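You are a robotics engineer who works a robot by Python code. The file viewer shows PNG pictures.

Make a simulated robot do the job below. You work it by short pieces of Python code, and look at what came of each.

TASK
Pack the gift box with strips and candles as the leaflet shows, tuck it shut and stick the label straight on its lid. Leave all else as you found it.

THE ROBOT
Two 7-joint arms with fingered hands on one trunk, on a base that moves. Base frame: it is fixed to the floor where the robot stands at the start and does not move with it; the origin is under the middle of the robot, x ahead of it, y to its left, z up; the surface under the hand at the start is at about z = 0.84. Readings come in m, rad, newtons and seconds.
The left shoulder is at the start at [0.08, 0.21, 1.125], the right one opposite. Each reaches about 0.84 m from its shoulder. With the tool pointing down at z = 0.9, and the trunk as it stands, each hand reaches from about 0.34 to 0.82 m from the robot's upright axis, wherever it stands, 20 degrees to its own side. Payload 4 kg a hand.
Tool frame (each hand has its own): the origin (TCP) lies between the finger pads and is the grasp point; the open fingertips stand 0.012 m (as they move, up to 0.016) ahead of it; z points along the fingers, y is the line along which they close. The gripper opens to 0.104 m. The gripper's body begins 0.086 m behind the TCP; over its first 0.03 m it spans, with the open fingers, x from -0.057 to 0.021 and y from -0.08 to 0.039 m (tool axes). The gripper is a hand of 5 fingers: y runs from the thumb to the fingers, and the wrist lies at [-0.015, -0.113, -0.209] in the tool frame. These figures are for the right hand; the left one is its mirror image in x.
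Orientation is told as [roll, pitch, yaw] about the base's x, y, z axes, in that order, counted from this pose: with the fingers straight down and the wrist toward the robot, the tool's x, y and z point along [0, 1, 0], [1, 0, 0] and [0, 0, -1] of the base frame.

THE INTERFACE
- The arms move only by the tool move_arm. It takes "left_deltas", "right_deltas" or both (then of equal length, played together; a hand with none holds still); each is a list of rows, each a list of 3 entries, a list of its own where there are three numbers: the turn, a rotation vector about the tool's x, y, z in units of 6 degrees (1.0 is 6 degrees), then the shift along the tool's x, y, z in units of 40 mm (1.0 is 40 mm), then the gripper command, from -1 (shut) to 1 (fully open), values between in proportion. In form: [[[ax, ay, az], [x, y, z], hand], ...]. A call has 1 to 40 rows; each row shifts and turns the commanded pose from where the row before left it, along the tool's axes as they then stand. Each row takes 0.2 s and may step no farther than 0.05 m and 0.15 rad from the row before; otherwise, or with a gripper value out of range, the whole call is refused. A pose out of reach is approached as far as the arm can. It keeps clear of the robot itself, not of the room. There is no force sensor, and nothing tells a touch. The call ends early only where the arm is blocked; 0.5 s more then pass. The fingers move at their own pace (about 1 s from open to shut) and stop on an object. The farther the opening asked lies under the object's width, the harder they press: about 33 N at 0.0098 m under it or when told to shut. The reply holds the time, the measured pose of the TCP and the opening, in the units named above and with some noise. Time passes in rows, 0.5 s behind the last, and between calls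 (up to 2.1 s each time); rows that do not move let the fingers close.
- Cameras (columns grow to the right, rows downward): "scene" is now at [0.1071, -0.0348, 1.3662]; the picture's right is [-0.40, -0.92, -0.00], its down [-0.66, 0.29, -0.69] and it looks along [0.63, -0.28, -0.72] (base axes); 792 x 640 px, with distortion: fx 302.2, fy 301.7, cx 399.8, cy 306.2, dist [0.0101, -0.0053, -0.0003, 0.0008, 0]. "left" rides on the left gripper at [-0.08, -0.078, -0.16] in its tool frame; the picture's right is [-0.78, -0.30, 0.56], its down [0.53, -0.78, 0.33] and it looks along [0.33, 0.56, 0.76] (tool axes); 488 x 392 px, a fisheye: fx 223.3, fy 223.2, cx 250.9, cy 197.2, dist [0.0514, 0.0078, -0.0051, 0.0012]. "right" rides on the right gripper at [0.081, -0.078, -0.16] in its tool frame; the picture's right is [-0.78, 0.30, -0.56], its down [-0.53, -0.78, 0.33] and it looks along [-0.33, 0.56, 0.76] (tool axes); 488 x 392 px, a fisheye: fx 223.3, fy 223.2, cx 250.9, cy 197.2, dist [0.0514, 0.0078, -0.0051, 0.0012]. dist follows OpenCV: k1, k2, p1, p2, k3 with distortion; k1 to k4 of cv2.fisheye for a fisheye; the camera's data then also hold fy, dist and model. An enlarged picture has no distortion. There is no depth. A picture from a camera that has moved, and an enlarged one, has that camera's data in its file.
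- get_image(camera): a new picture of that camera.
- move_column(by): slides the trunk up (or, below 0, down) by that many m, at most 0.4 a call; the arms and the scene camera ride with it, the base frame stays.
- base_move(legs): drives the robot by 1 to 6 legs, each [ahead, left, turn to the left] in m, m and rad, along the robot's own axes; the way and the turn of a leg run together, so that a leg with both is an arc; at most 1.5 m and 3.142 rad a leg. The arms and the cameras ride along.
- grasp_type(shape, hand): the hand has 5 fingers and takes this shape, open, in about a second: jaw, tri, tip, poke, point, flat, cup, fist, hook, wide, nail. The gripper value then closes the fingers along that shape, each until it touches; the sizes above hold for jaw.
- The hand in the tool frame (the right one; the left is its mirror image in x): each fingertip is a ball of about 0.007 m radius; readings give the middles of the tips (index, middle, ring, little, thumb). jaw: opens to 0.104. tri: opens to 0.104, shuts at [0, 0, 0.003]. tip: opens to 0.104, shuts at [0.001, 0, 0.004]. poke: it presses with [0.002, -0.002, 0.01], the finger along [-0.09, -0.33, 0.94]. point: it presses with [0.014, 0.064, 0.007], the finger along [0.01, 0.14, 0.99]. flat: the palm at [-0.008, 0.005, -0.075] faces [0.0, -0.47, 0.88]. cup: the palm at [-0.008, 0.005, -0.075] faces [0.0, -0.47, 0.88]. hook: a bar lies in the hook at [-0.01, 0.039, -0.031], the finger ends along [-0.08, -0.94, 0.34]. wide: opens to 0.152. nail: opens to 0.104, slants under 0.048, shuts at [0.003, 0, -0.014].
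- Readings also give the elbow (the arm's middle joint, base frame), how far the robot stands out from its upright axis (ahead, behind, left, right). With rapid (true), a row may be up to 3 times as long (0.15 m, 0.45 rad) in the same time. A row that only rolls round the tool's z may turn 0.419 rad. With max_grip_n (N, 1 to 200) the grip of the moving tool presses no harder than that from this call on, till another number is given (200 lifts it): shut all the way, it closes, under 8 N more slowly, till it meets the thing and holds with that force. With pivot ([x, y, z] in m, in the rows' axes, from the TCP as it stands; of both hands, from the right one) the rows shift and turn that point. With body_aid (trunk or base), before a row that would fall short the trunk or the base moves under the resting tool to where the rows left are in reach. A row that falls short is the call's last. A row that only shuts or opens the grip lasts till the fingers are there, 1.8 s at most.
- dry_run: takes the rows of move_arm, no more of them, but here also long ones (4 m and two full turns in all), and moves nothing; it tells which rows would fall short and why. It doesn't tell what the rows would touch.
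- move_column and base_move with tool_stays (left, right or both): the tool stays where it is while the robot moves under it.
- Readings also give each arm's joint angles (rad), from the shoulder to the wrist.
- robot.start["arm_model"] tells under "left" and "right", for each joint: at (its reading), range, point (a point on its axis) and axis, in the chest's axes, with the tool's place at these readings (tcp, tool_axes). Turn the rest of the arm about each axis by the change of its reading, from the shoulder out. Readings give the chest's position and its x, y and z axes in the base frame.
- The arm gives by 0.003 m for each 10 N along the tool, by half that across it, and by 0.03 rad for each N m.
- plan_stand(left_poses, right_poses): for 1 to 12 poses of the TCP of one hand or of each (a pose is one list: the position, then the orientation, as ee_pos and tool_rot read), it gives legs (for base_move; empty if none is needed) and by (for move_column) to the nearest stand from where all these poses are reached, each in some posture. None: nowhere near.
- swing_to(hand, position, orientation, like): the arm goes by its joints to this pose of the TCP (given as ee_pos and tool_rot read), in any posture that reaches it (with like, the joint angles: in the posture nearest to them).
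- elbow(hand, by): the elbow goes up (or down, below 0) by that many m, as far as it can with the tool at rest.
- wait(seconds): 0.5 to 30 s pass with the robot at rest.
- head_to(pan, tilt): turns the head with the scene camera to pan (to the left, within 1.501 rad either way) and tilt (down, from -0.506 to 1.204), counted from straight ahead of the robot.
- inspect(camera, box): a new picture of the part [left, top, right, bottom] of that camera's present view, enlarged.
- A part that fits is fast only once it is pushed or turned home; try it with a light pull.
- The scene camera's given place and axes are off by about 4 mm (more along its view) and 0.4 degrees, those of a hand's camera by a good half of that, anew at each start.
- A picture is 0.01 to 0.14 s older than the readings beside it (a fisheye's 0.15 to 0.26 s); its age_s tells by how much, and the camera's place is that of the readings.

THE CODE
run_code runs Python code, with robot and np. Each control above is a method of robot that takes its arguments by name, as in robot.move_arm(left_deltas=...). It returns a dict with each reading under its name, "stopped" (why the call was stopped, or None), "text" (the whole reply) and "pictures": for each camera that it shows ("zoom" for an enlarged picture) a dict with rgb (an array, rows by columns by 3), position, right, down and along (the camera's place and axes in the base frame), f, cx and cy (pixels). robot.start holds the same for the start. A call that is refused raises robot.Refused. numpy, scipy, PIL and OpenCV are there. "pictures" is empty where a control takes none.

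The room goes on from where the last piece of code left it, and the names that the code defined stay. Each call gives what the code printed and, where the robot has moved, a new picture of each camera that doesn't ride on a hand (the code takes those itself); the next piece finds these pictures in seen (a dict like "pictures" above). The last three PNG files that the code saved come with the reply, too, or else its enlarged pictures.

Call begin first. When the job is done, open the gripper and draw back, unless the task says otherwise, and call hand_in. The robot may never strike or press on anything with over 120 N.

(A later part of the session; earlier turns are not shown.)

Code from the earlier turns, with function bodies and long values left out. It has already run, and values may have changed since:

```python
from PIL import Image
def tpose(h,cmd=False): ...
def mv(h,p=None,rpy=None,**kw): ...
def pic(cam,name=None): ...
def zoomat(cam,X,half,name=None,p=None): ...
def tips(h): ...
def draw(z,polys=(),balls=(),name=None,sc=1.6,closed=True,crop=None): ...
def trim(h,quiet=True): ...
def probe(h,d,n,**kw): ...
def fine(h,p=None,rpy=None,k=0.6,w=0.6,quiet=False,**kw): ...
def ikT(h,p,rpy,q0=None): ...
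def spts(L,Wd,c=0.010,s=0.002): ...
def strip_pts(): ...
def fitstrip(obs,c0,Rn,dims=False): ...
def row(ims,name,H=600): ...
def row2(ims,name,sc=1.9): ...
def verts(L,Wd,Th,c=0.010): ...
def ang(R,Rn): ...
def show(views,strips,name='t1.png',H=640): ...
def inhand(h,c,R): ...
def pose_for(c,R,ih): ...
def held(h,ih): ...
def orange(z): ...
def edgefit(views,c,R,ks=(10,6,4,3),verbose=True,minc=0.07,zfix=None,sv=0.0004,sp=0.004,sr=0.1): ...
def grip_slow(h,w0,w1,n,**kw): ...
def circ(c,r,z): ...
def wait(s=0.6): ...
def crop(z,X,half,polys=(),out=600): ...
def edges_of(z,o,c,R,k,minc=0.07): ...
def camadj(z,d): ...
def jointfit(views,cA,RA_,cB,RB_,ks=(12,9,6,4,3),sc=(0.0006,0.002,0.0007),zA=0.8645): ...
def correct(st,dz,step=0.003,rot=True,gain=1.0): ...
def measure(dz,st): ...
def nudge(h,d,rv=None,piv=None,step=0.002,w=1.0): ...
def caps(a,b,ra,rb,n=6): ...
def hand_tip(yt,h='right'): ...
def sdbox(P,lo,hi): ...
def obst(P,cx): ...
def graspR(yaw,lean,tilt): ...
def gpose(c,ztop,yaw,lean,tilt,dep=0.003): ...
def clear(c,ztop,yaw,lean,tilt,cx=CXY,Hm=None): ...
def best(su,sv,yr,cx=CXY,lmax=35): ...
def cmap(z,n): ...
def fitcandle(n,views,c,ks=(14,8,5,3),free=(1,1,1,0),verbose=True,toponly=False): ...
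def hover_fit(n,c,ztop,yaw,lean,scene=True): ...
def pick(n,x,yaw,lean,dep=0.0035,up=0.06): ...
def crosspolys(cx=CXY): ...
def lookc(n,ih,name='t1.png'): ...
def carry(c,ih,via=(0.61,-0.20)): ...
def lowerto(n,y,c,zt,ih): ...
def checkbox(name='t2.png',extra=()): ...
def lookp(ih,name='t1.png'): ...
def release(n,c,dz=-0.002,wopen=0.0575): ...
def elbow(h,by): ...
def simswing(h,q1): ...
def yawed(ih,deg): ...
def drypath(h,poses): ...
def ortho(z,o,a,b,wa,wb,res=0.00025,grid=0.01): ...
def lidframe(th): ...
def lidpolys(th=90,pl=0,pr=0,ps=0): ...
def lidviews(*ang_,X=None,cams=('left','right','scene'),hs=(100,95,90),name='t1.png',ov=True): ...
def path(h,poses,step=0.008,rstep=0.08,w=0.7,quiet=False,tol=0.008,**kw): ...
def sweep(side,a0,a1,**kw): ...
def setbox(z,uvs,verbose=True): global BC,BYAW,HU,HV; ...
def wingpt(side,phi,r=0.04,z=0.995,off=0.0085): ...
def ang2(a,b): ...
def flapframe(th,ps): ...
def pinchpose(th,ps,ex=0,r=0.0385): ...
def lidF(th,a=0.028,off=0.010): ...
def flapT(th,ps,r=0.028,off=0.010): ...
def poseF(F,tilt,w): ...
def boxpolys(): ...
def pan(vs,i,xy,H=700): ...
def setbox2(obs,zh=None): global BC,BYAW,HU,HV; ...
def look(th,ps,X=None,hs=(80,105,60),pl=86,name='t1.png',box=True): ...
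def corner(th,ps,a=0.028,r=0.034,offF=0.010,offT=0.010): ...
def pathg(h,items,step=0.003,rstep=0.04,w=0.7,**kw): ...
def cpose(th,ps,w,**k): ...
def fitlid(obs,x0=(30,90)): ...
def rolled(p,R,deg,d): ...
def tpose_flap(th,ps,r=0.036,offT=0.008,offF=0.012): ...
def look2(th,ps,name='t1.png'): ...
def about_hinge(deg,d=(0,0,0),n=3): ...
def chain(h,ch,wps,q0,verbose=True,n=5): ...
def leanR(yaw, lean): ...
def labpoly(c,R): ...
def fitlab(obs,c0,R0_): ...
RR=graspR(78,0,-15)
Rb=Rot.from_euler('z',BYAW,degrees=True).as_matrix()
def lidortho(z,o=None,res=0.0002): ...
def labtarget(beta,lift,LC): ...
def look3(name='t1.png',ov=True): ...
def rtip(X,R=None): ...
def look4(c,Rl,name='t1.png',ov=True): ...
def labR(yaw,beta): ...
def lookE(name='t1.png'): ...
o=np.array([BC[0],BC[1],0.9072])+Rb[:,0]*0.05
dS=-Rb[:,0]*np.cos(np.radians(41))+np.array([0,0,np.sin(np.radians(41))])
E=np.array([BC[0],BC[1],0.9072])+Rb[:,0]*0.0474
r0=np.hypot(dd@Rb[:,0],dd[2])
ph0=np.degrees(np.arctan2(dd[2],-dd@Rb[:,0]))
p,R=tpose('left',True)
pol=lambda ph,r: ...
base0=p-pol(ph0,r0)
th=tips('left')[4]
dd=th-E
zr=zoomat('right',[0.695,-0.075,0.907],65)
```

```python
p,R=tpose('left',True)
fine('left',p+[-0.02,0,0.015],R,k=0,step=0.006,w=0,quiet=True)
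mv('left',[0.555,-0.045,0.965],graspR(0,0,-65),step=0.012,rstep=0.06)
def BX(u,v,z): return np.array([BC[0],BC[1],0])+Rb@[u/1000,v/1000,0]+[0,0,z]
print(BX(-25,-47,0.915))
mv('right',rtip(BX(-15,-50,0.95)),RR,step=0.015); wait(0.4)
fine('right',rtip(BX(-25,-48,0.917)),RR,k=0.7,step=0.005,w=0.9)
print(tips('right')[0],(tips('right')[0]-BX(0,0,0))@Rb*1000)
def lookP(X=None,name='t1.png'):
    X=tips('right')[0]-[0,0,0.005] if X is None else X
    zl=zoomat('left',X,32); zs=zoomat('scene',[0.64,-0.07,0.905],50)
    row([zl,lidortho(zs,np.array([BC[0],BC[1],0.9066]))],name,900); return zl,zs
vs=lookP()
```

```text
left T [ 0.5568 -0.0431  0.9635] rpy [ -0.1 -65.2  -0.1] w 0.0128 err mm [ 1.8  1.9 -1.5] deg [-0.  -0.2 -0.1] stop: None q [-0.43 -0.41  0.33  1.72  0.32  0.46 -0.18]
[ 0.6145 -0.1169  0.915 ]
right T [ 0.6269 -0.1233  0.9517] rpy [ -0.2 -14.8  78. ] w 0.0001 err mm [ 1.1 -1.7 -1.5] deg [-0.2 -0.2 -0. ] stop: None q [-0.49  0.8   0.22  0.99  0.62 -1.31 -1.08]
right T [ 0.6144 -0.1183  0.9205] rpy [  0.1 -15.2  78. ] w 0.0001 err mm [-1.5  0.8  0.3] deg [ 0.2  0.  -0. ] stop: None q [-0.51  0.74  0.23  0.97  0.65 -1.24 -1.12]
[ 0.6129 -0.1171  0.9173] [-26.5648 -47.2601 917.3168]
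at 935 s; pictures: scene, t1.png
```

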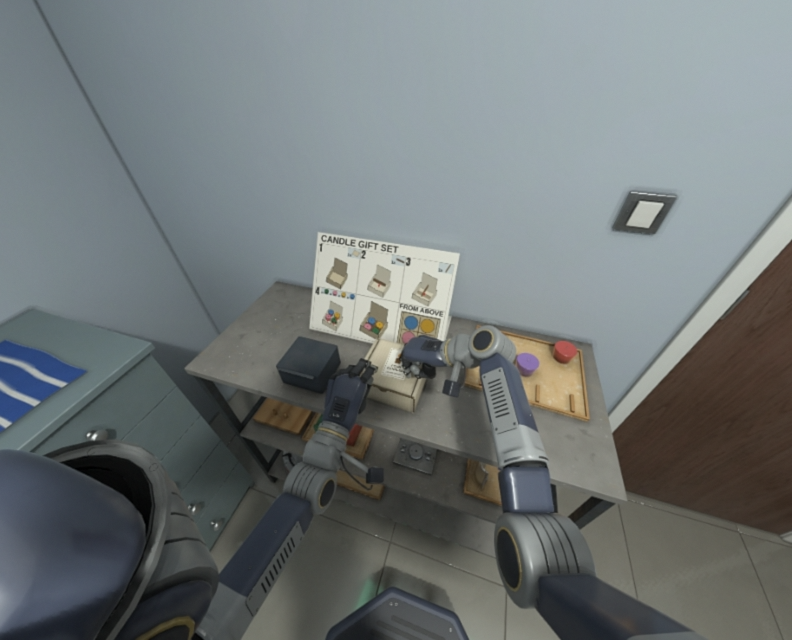

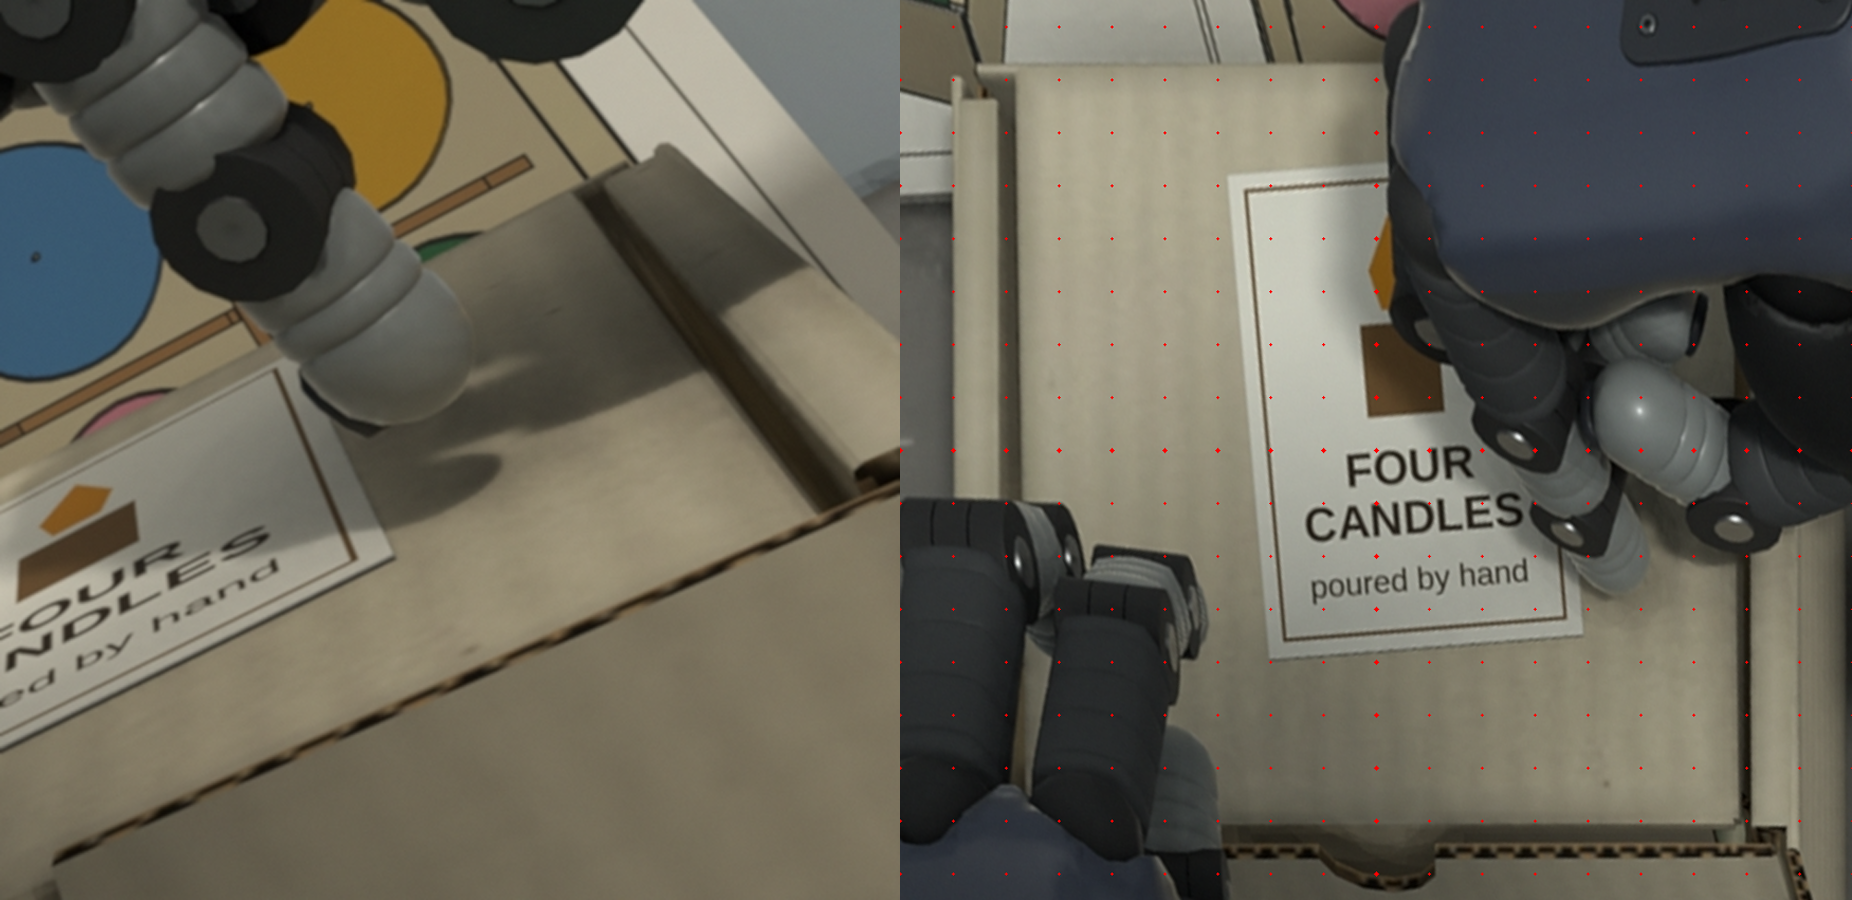

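```python
Xv=BX(-27,-44,0.908)
ims=[]
for dz in (-0.003,-0.001,-0.001):
    nudge('right',[0,0,dz],step=0.001,w=0.8); print(tips('right')[0])
    ims.append(zoomat('left',Xv,20))
row(ims,'t1.png',620)
```

```text
right T [ 0.6138 -0.1185  0.9181] rpy [  0.1 -15.2  78. ] w 0.0001 err mm [-2.2  0.6  0.9] deg [ 0.2  0.  -0. ] stop: None q [-0.51  0.74  0.23  0.97  0.65 -1.24 -1.13]
[ 0.6123 -0.1173  0.9149]
right T [ 0.6144 -0.1198  0.9161] rpy [  0.1 -15.2  78. ] w 0.0001 err mm [-1.6 -0.7 -0.1] deg [ 0.2  0.  -0. ] stop: None q [-0.51  0.74  0.23  0.96  0.65 -1.24 -1.13]
[ 0.6129 -0.1186  0.9129]
right T [ 0.6145 -0.1198  0.9162] rpy [  0.1 -15.2  78. ] w 0.0001 err mm [-1.5 -0.7  1. ] deg [ 0.2  0.  -0. ] stop: None q [-0.51  0.74  0.23  0.96  0.65 -1.24 -1.13]
[ 0.613  -0.1186  0.913 ]
at 939 s; pictures: scene, t1.png
```

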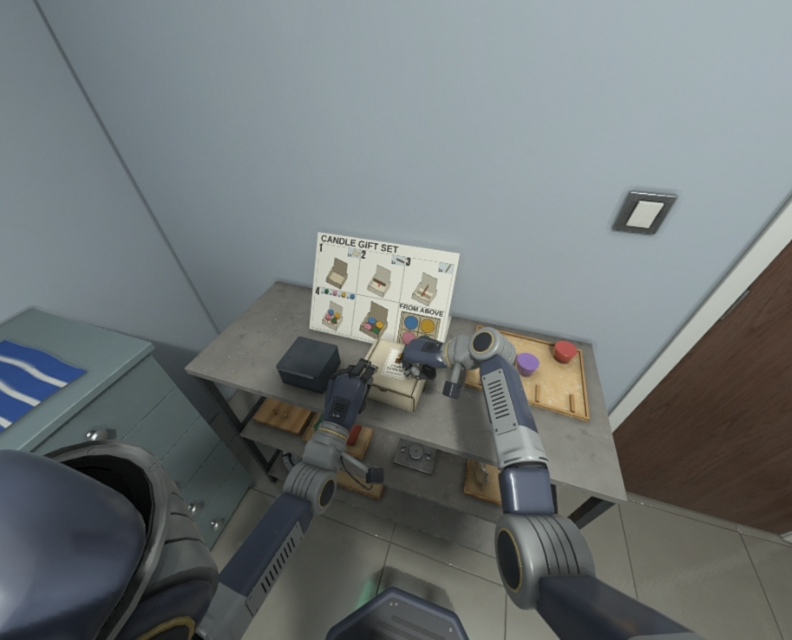

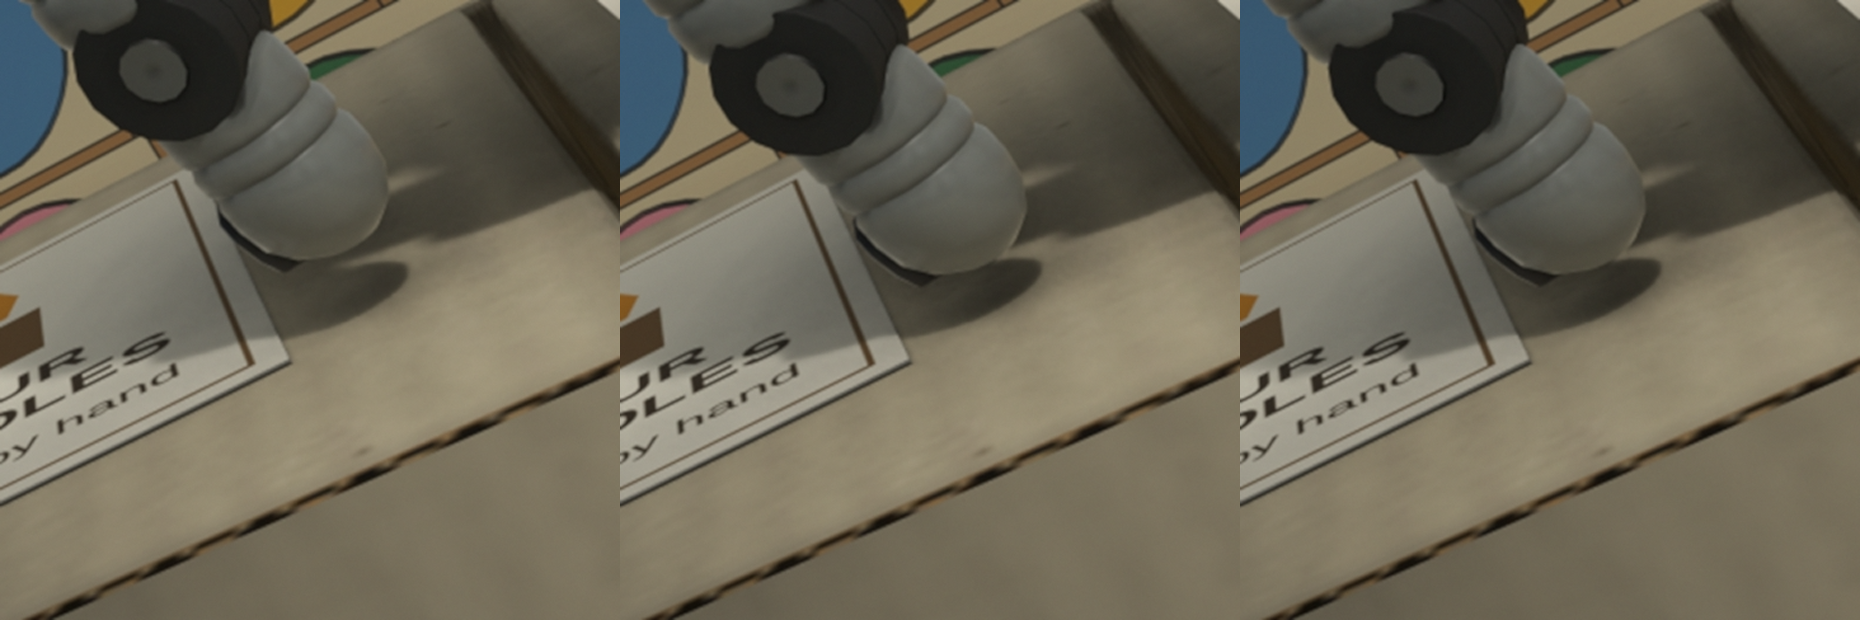

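```python
nudge('right',Rb[:,1]*0.006,step=0.001,w=0.8); print((tips('right')[0]-BX(0,0,0))@Rb*1000)
zl=zoomat('left',Xv,20); zs=zoomat('scene',[0.64,-0.07,0.905],50)
row([zl,lidortho(zs,np.array([BC[0],BC[1],0.9066]))],'t1.png',900)
```

```text
right T [ 0.6146 -0.1127  0.9171] rpy [  0.1 -15.2  78. ] w 0.0001 err mm [-1.7  0.4  1.9] deg [ 0.2  0.  -0. ] stop: None q [-0.52  0.74  0.23  0.95  0.65 -1.22 -1.12]
[-26.6698 -41.653  913.9168]
at 942 s; pictures: scene, t1.png
```

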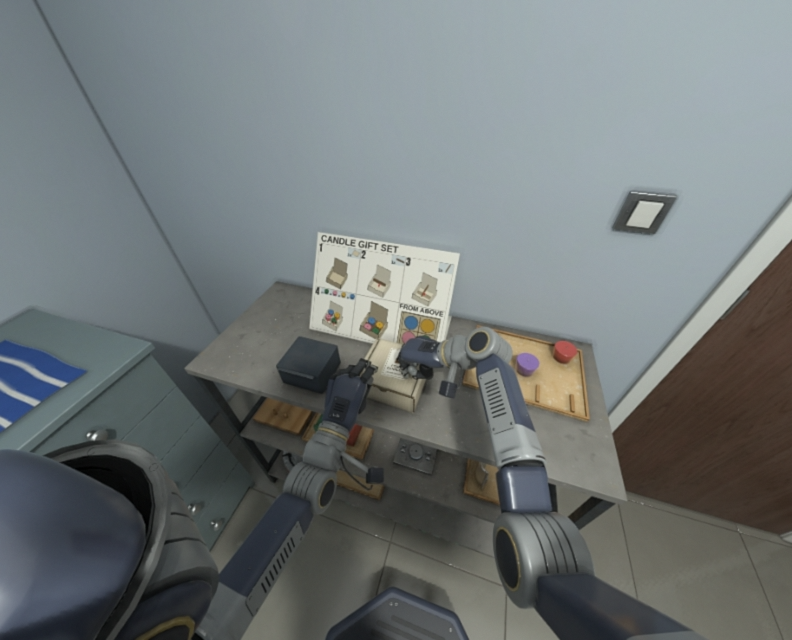

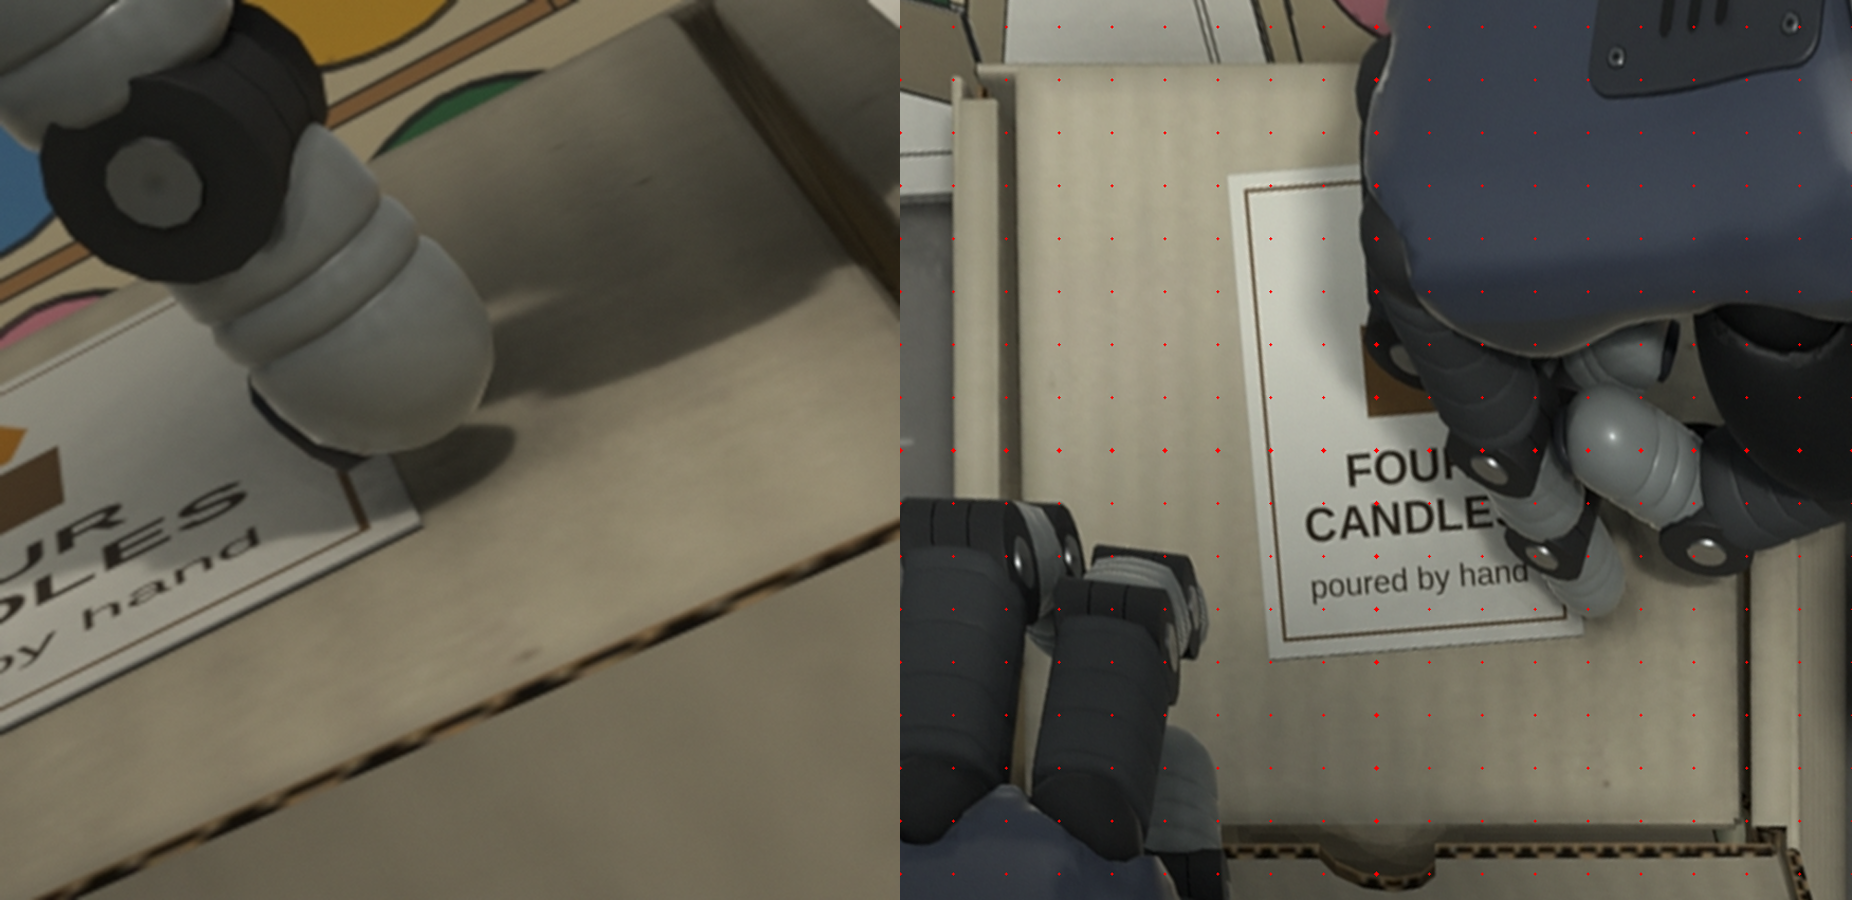

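```python
nudge('right',-Rb[:,1]*0.005,step=0.0015,w=0.5)
ims=[]
for dz in (-0.001,-0.001,-0.001):
    nudge('right',[0,0,dz],step=0.001,w=0.8); print(tips('right')[0])
    ims.append(zoomat('left',Xv,20))
row(ims,'t1.png',620)
```

```text
right T [ 0.6138 -0.1183  0.9138] rpy [  0.1 -15.2  78. ] w 0.0001 err mm [-2.2 -0.2 -1.4] deg [ 0.2  0.  -0. ] stop: None q [-0.51  0.74  0.23  0.96  0.65 -1.23 -1.13]
right T [ 0.6155 -0.1172  0.9145] rpy [  0.1 -15.2  78. ] w 0.0001 err mm [-0.5  0.9  0.3] deg [ 0.2  0.  -0. ] stop: None q [-0.51  0.74  0.23  0.96  0.65 -1.23 -1.13]
[ 0.614  -0.116   0.9113]
right T [ 0.6155 -0.1178  0.913 ] rpy [  0.1 -15.2  78. ] w 0.0001 err mm [-0.5  0.3 -0.2] deg [ 0.2  0.  -0. ] stop: None q [-0.51  0.74  0.23  0.96  0.65 -1.23 -1.14]
[ 0.614  -0.1166  0.9098]
right T [ 0.6135 -0.1187  0.9124] rpy [  0.1 -15.2  78. ] w 0.0001 err mm [-2.5 -0.6  0.2] deg [ 0.2  0.  -0. ] stop: None q [-0.51  0.74  0.23  0.96  0.65 -1.23 -1.14]
[ 0.6125 -0.117   0.9094]
at 947 s; pictures: scene, t1.png
```

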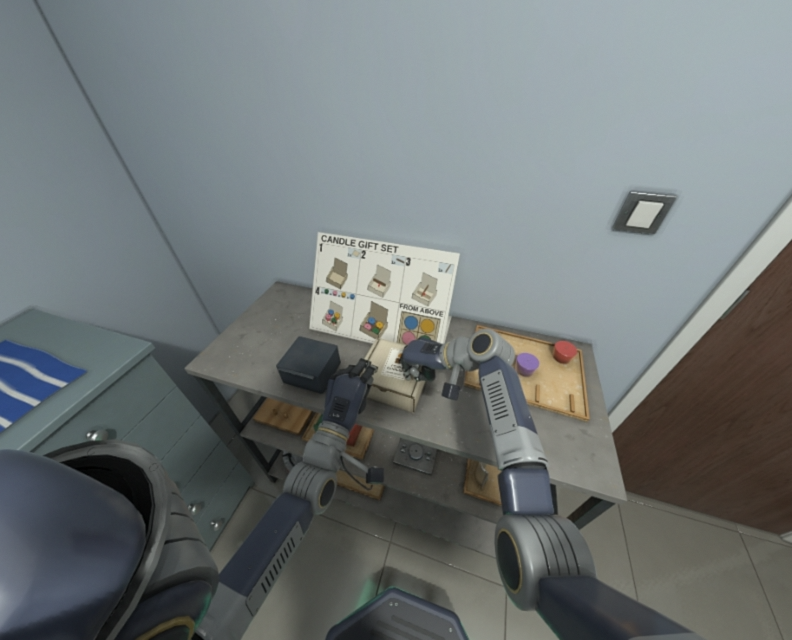

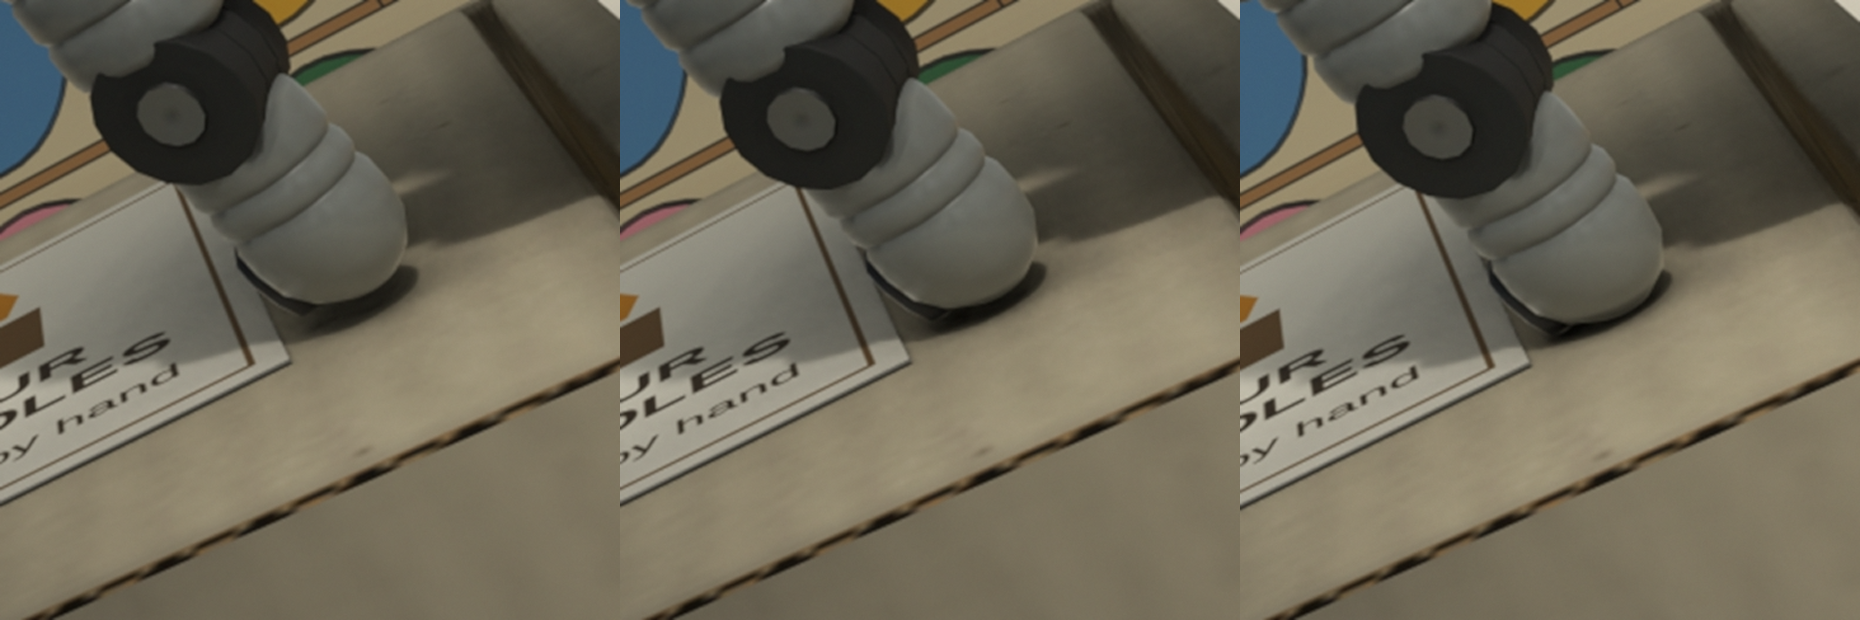

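```python
nudge('right',[0,0,0.0005],step=0.001,w=0.3)
nudge('right',Rb[:,1]*0.006,step=0.001,w=0.8); print((tips('right')[0]-BX(0,0,0))@Rb*1000)
zl=zoomat('left',Xv,20); zs=zoomat('scene',[0.64,-0.07,0.905],50)
row([zl,lidortho(zs,np.array([BC[0],BC[1],0.9066]))],'t1.png',900)
```

```text
right T [ 0.6141 -0.1191  0.9121] rpy [  0.1 -15.2  78. ] w 0.0001 err mm [-1.9 -1.  -0.6] deg [ 0.2  0.  -0. ] stop: None q [-0.51  0.74  0.23  0.96  0.65 -1.23 -1.14]
right T [ 0.6153 -0.112   0.9125] rpy [  0.1 -15.3  78. ] w 0.0001 err mm [-1.   0.1 -0.2] deg [0.3 0.  0. ] stop: None q [-0.52  0.74  0.22  0.94  0.65 -1.21 -1.13]
[-26.6511 -41.1841 909.1194]
at 951 s; pictures: scene, t1.png
```

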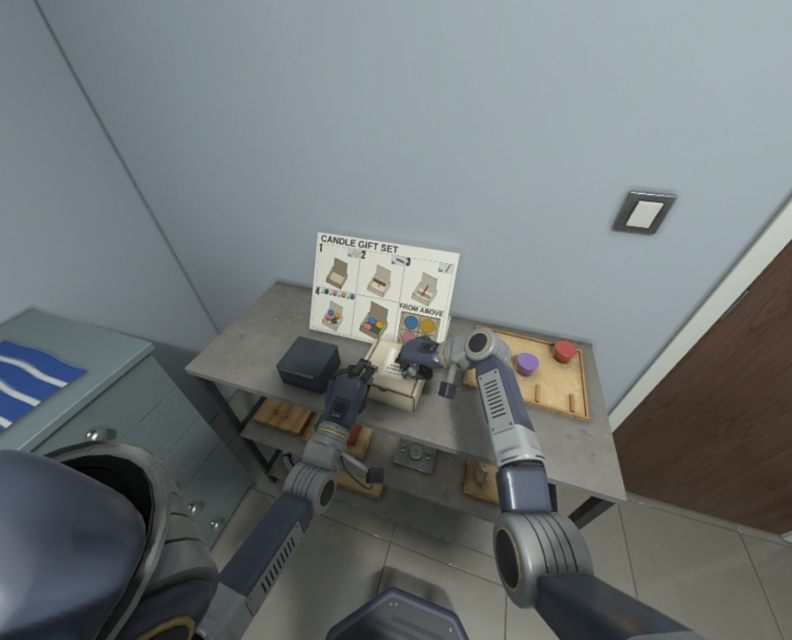

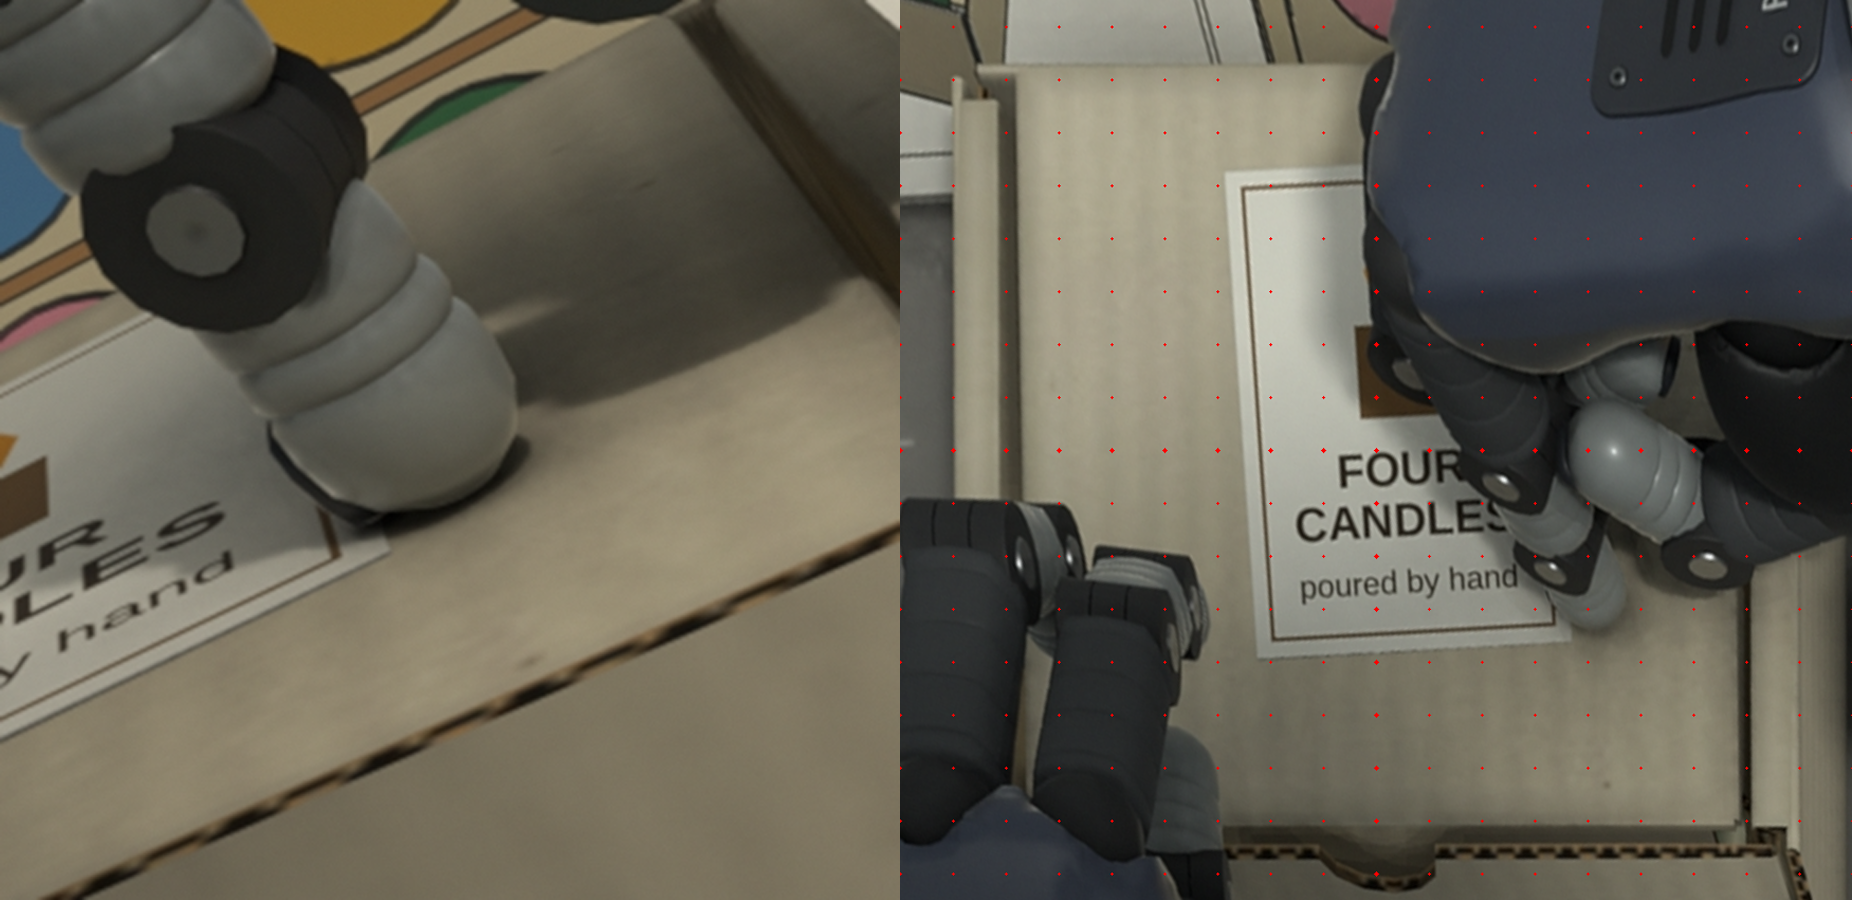

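```python
def lidplane(z,res=0.0002,th=-1.6):
    a=np.radians(th); o=BX(0,0,0.9076+0.0722*np.sin(a)); return ortho(z,o,-Rb[:,1],Rb[:,0]*np.cos(a)-np.array([0,0,np.sin(a)]),0.09,0.085,res=res)
def stepP(d,name='t1.png'):
    nudge('right',d,step=0.001,w=0.8); print((tips('right')[0]-BX(0,0,0))@Rb*1000)
    zl=zoomat('left',tips('right')[0]-[0,0,0.003],22); zs=zoomat('scene',[0.64,-0.07,0.905],50)
    row([zl,lidplane(zs)],name,900); return zl,zs
vs=stepP(Rb[:,1]*0.0035)
```

```text
right T [ 0.6145 -0.1086  0.9119] rpy [  0.1 -15.3  78. ] w 0.0001 err mm [-2.   0.  -0.8] deg [ 0.3 -0.  -0. ] stop: None q [-0.52  0.75  0.22  0.93  0.65 -1.2  -1.13]
[-26.8832 -36.2184 909.9125]
at 953 s; pictures: scene, t1.png
```

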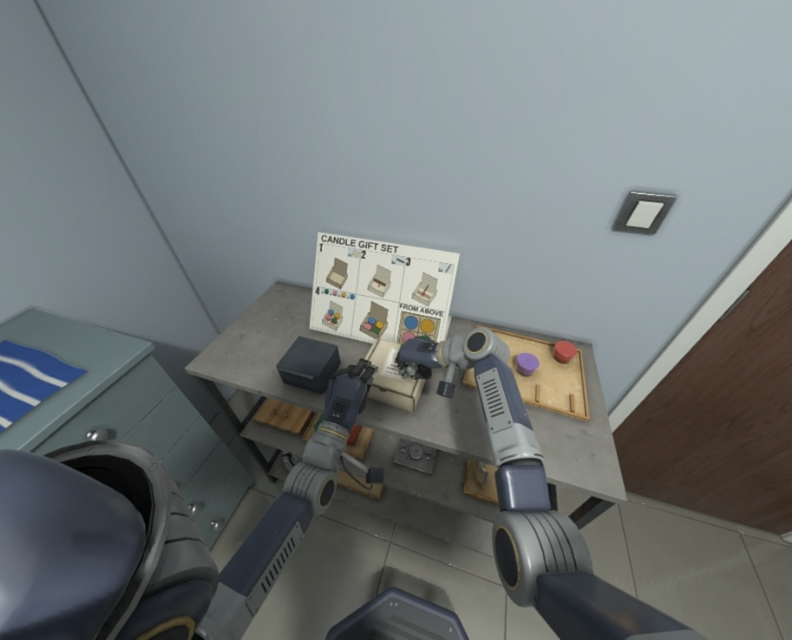

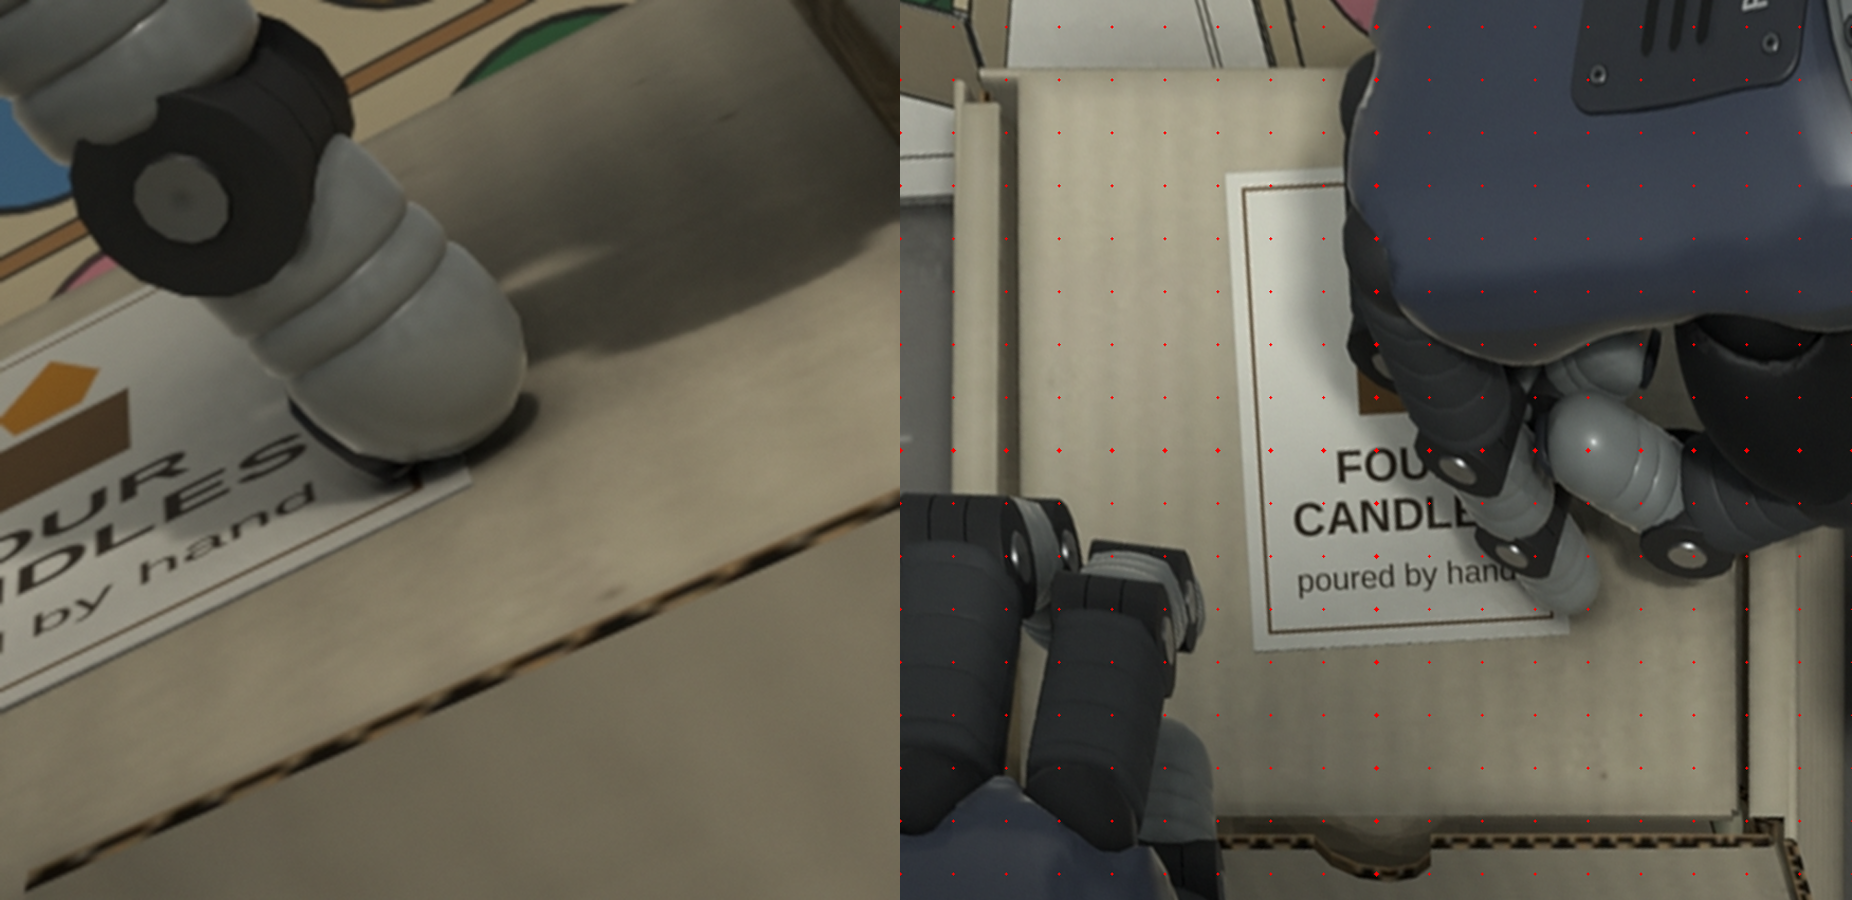

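```python
nudge('right',[0,0,0.008],step=0.002,w=0.6)
zl=zoomat('left',BX(-30,-20,0.905),30)
mv('right',[0.715,-0.105,0.985],RR,step=0.015); wait(0.8)
zs=zoomat('scene',[0.64,-0.07,0.905],50); zr=zoomat('right',[0.645,-0.075,0.905],95)
zl2=zoomat('left',BX(-30,0,0.905),45)
row([lidplane(zs),lidplane(zr)],'t1.png',880); row([zl,zl2],'t2.png',900)
```

```text
right T [ 0.6146 -0.1073  0.9194] rpy [  0.1 -15.2  78. ] w 0.0001 err mm [-1.9  1.4 -1.3] deg [ 0.2  0.  -0. ] stop: None q [-0.52  0.76  0.22  0.94  0.64 -1.22 -1.11]
right T [ 0.7141 -0.1066  0.9868] rpy [  0.2 -15.2  78.1] w 0.0001 err mm [-0.9 -1.6  1.8] deg [0.3 0.1 0.1] stop: None q [-0.38  1.23  0.22  0.31  0.65 -1.14 -1.25]
at 958 s; pictures: scene, t1.png, t2.png
```

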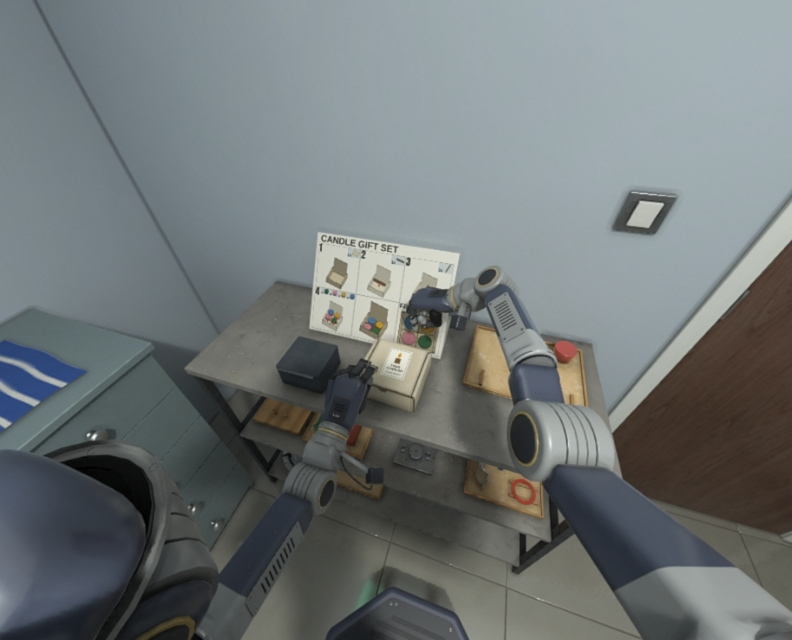

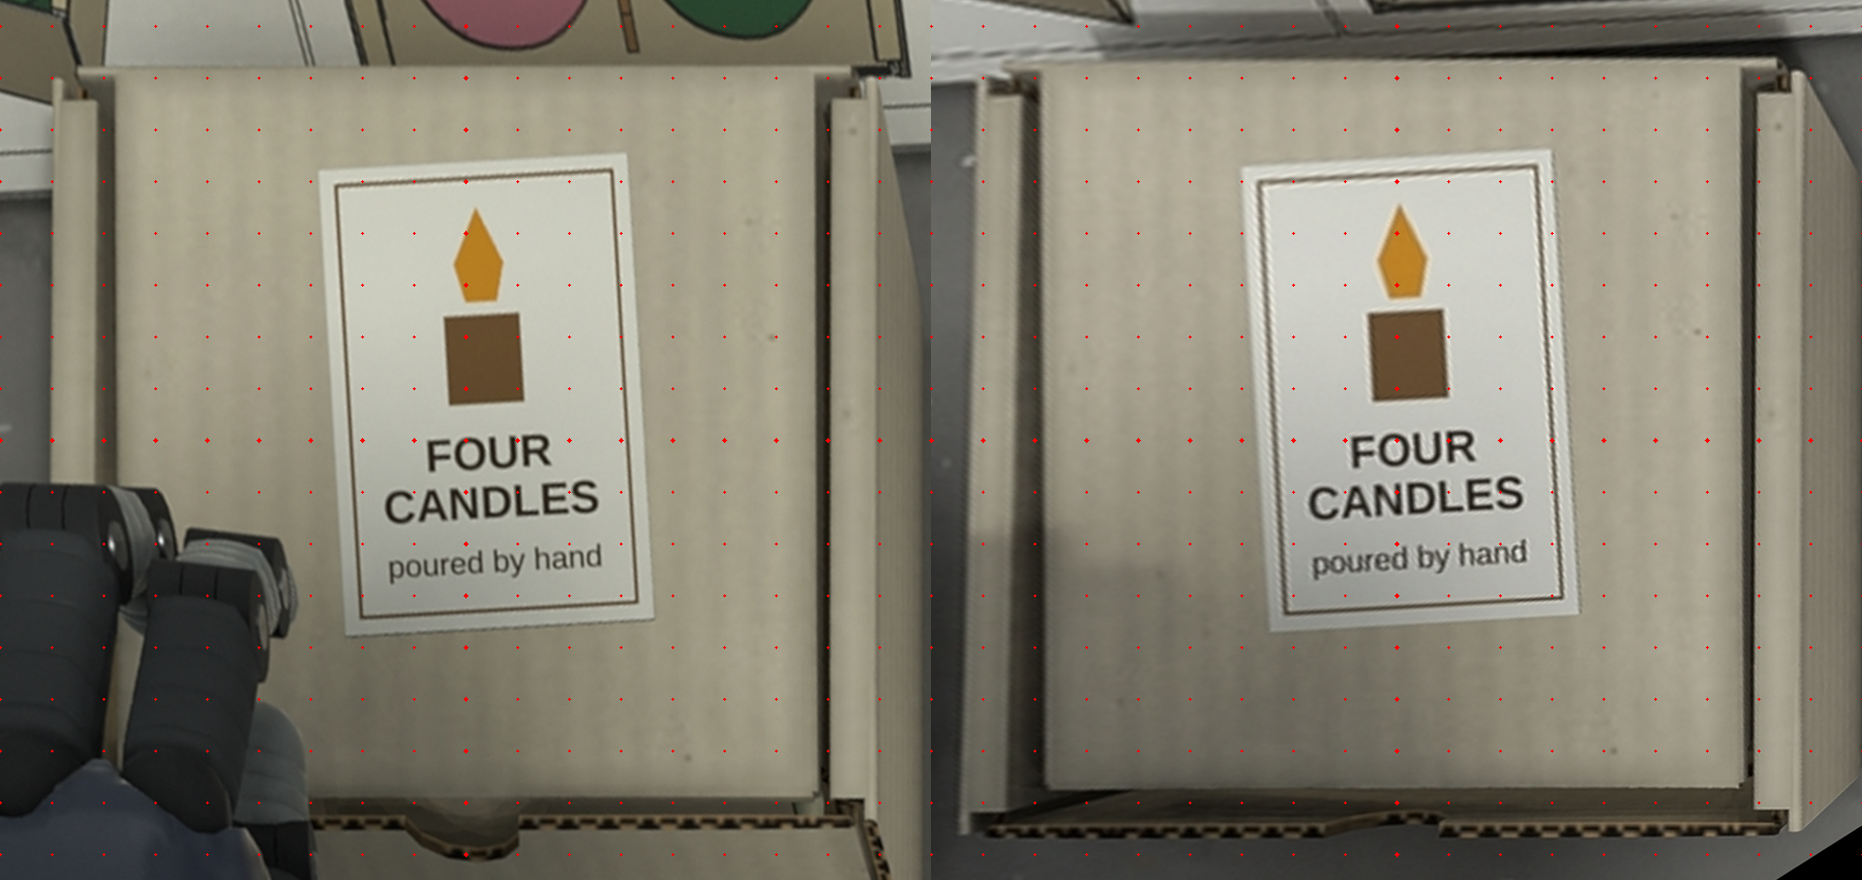

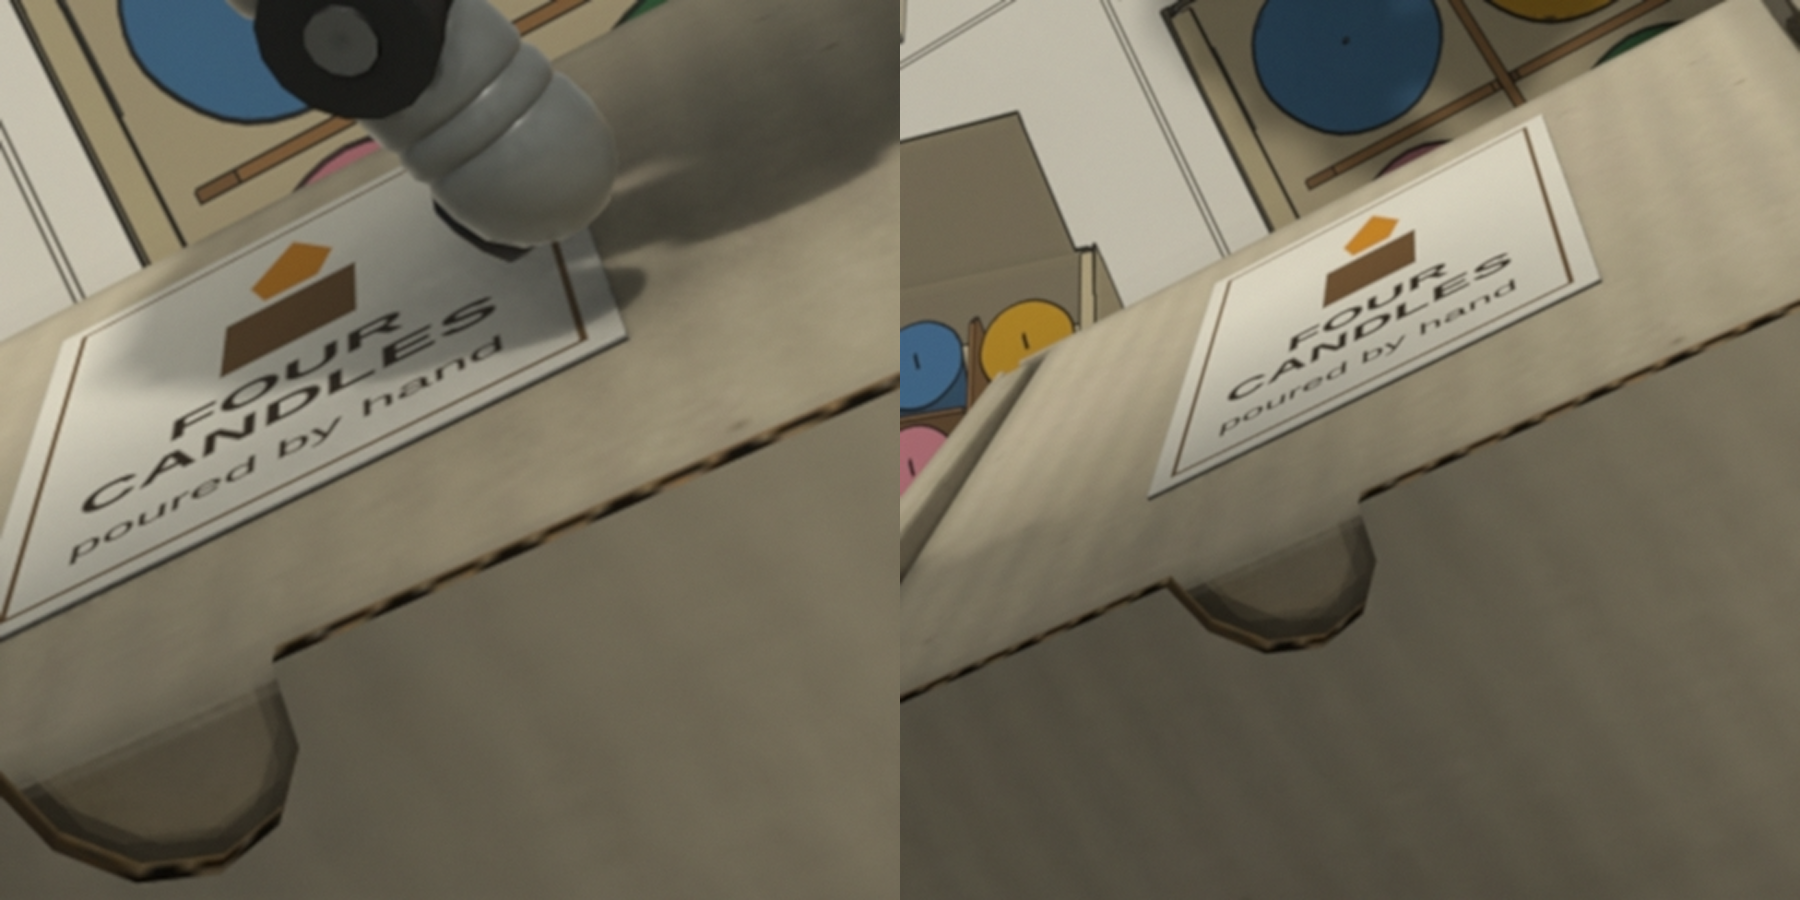

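```python
print(tpose('right'), tpose('left'))
```

```text
(array([ 0.7125, -0.1066,  0.9866]), array([[-0.9782,  0.2004,  0.0548],
       [ 0.2078,  0.9459,  0.2492],
       [-0.0019,  0.2551, -0.9669]])) (array([ 0.5569, -0.0432,  0.9634]), array([[ 0.0028,  0.4194,  0.9078],
       [ 1.    , -0.0004, -0.0029],
       [-0.0008,  0.9078, -0.4194]]))
at 958 s; pictures: none, as the robot has not moved
```

```python
from PIL import Image
ps=pic('scene'); Image.fromarray(ps['rgb']).save('a0.png')
zs=zoomat('scene',[0.64,-0.07,0.905],50)
lp=lidplane(zs)
row([zs,lp],'a1.png',900)
pl=pic('left'); pr=pic('right')
row([pl,pr],'a2.png',600)
print(tips('right'))
```

```text
[[ 0.7112 -0.1056  0.9838]
 [ 0.7172 -0.1238  1.0316]
 [ 0.7326 -0.1325  1.0375]
 [ 0.7427 -0.1381  1.0447]
 [ 0.7033 -0.1186  1.0252]]
at 958 s; pictures: a0.png, a1.png, a2.png
```

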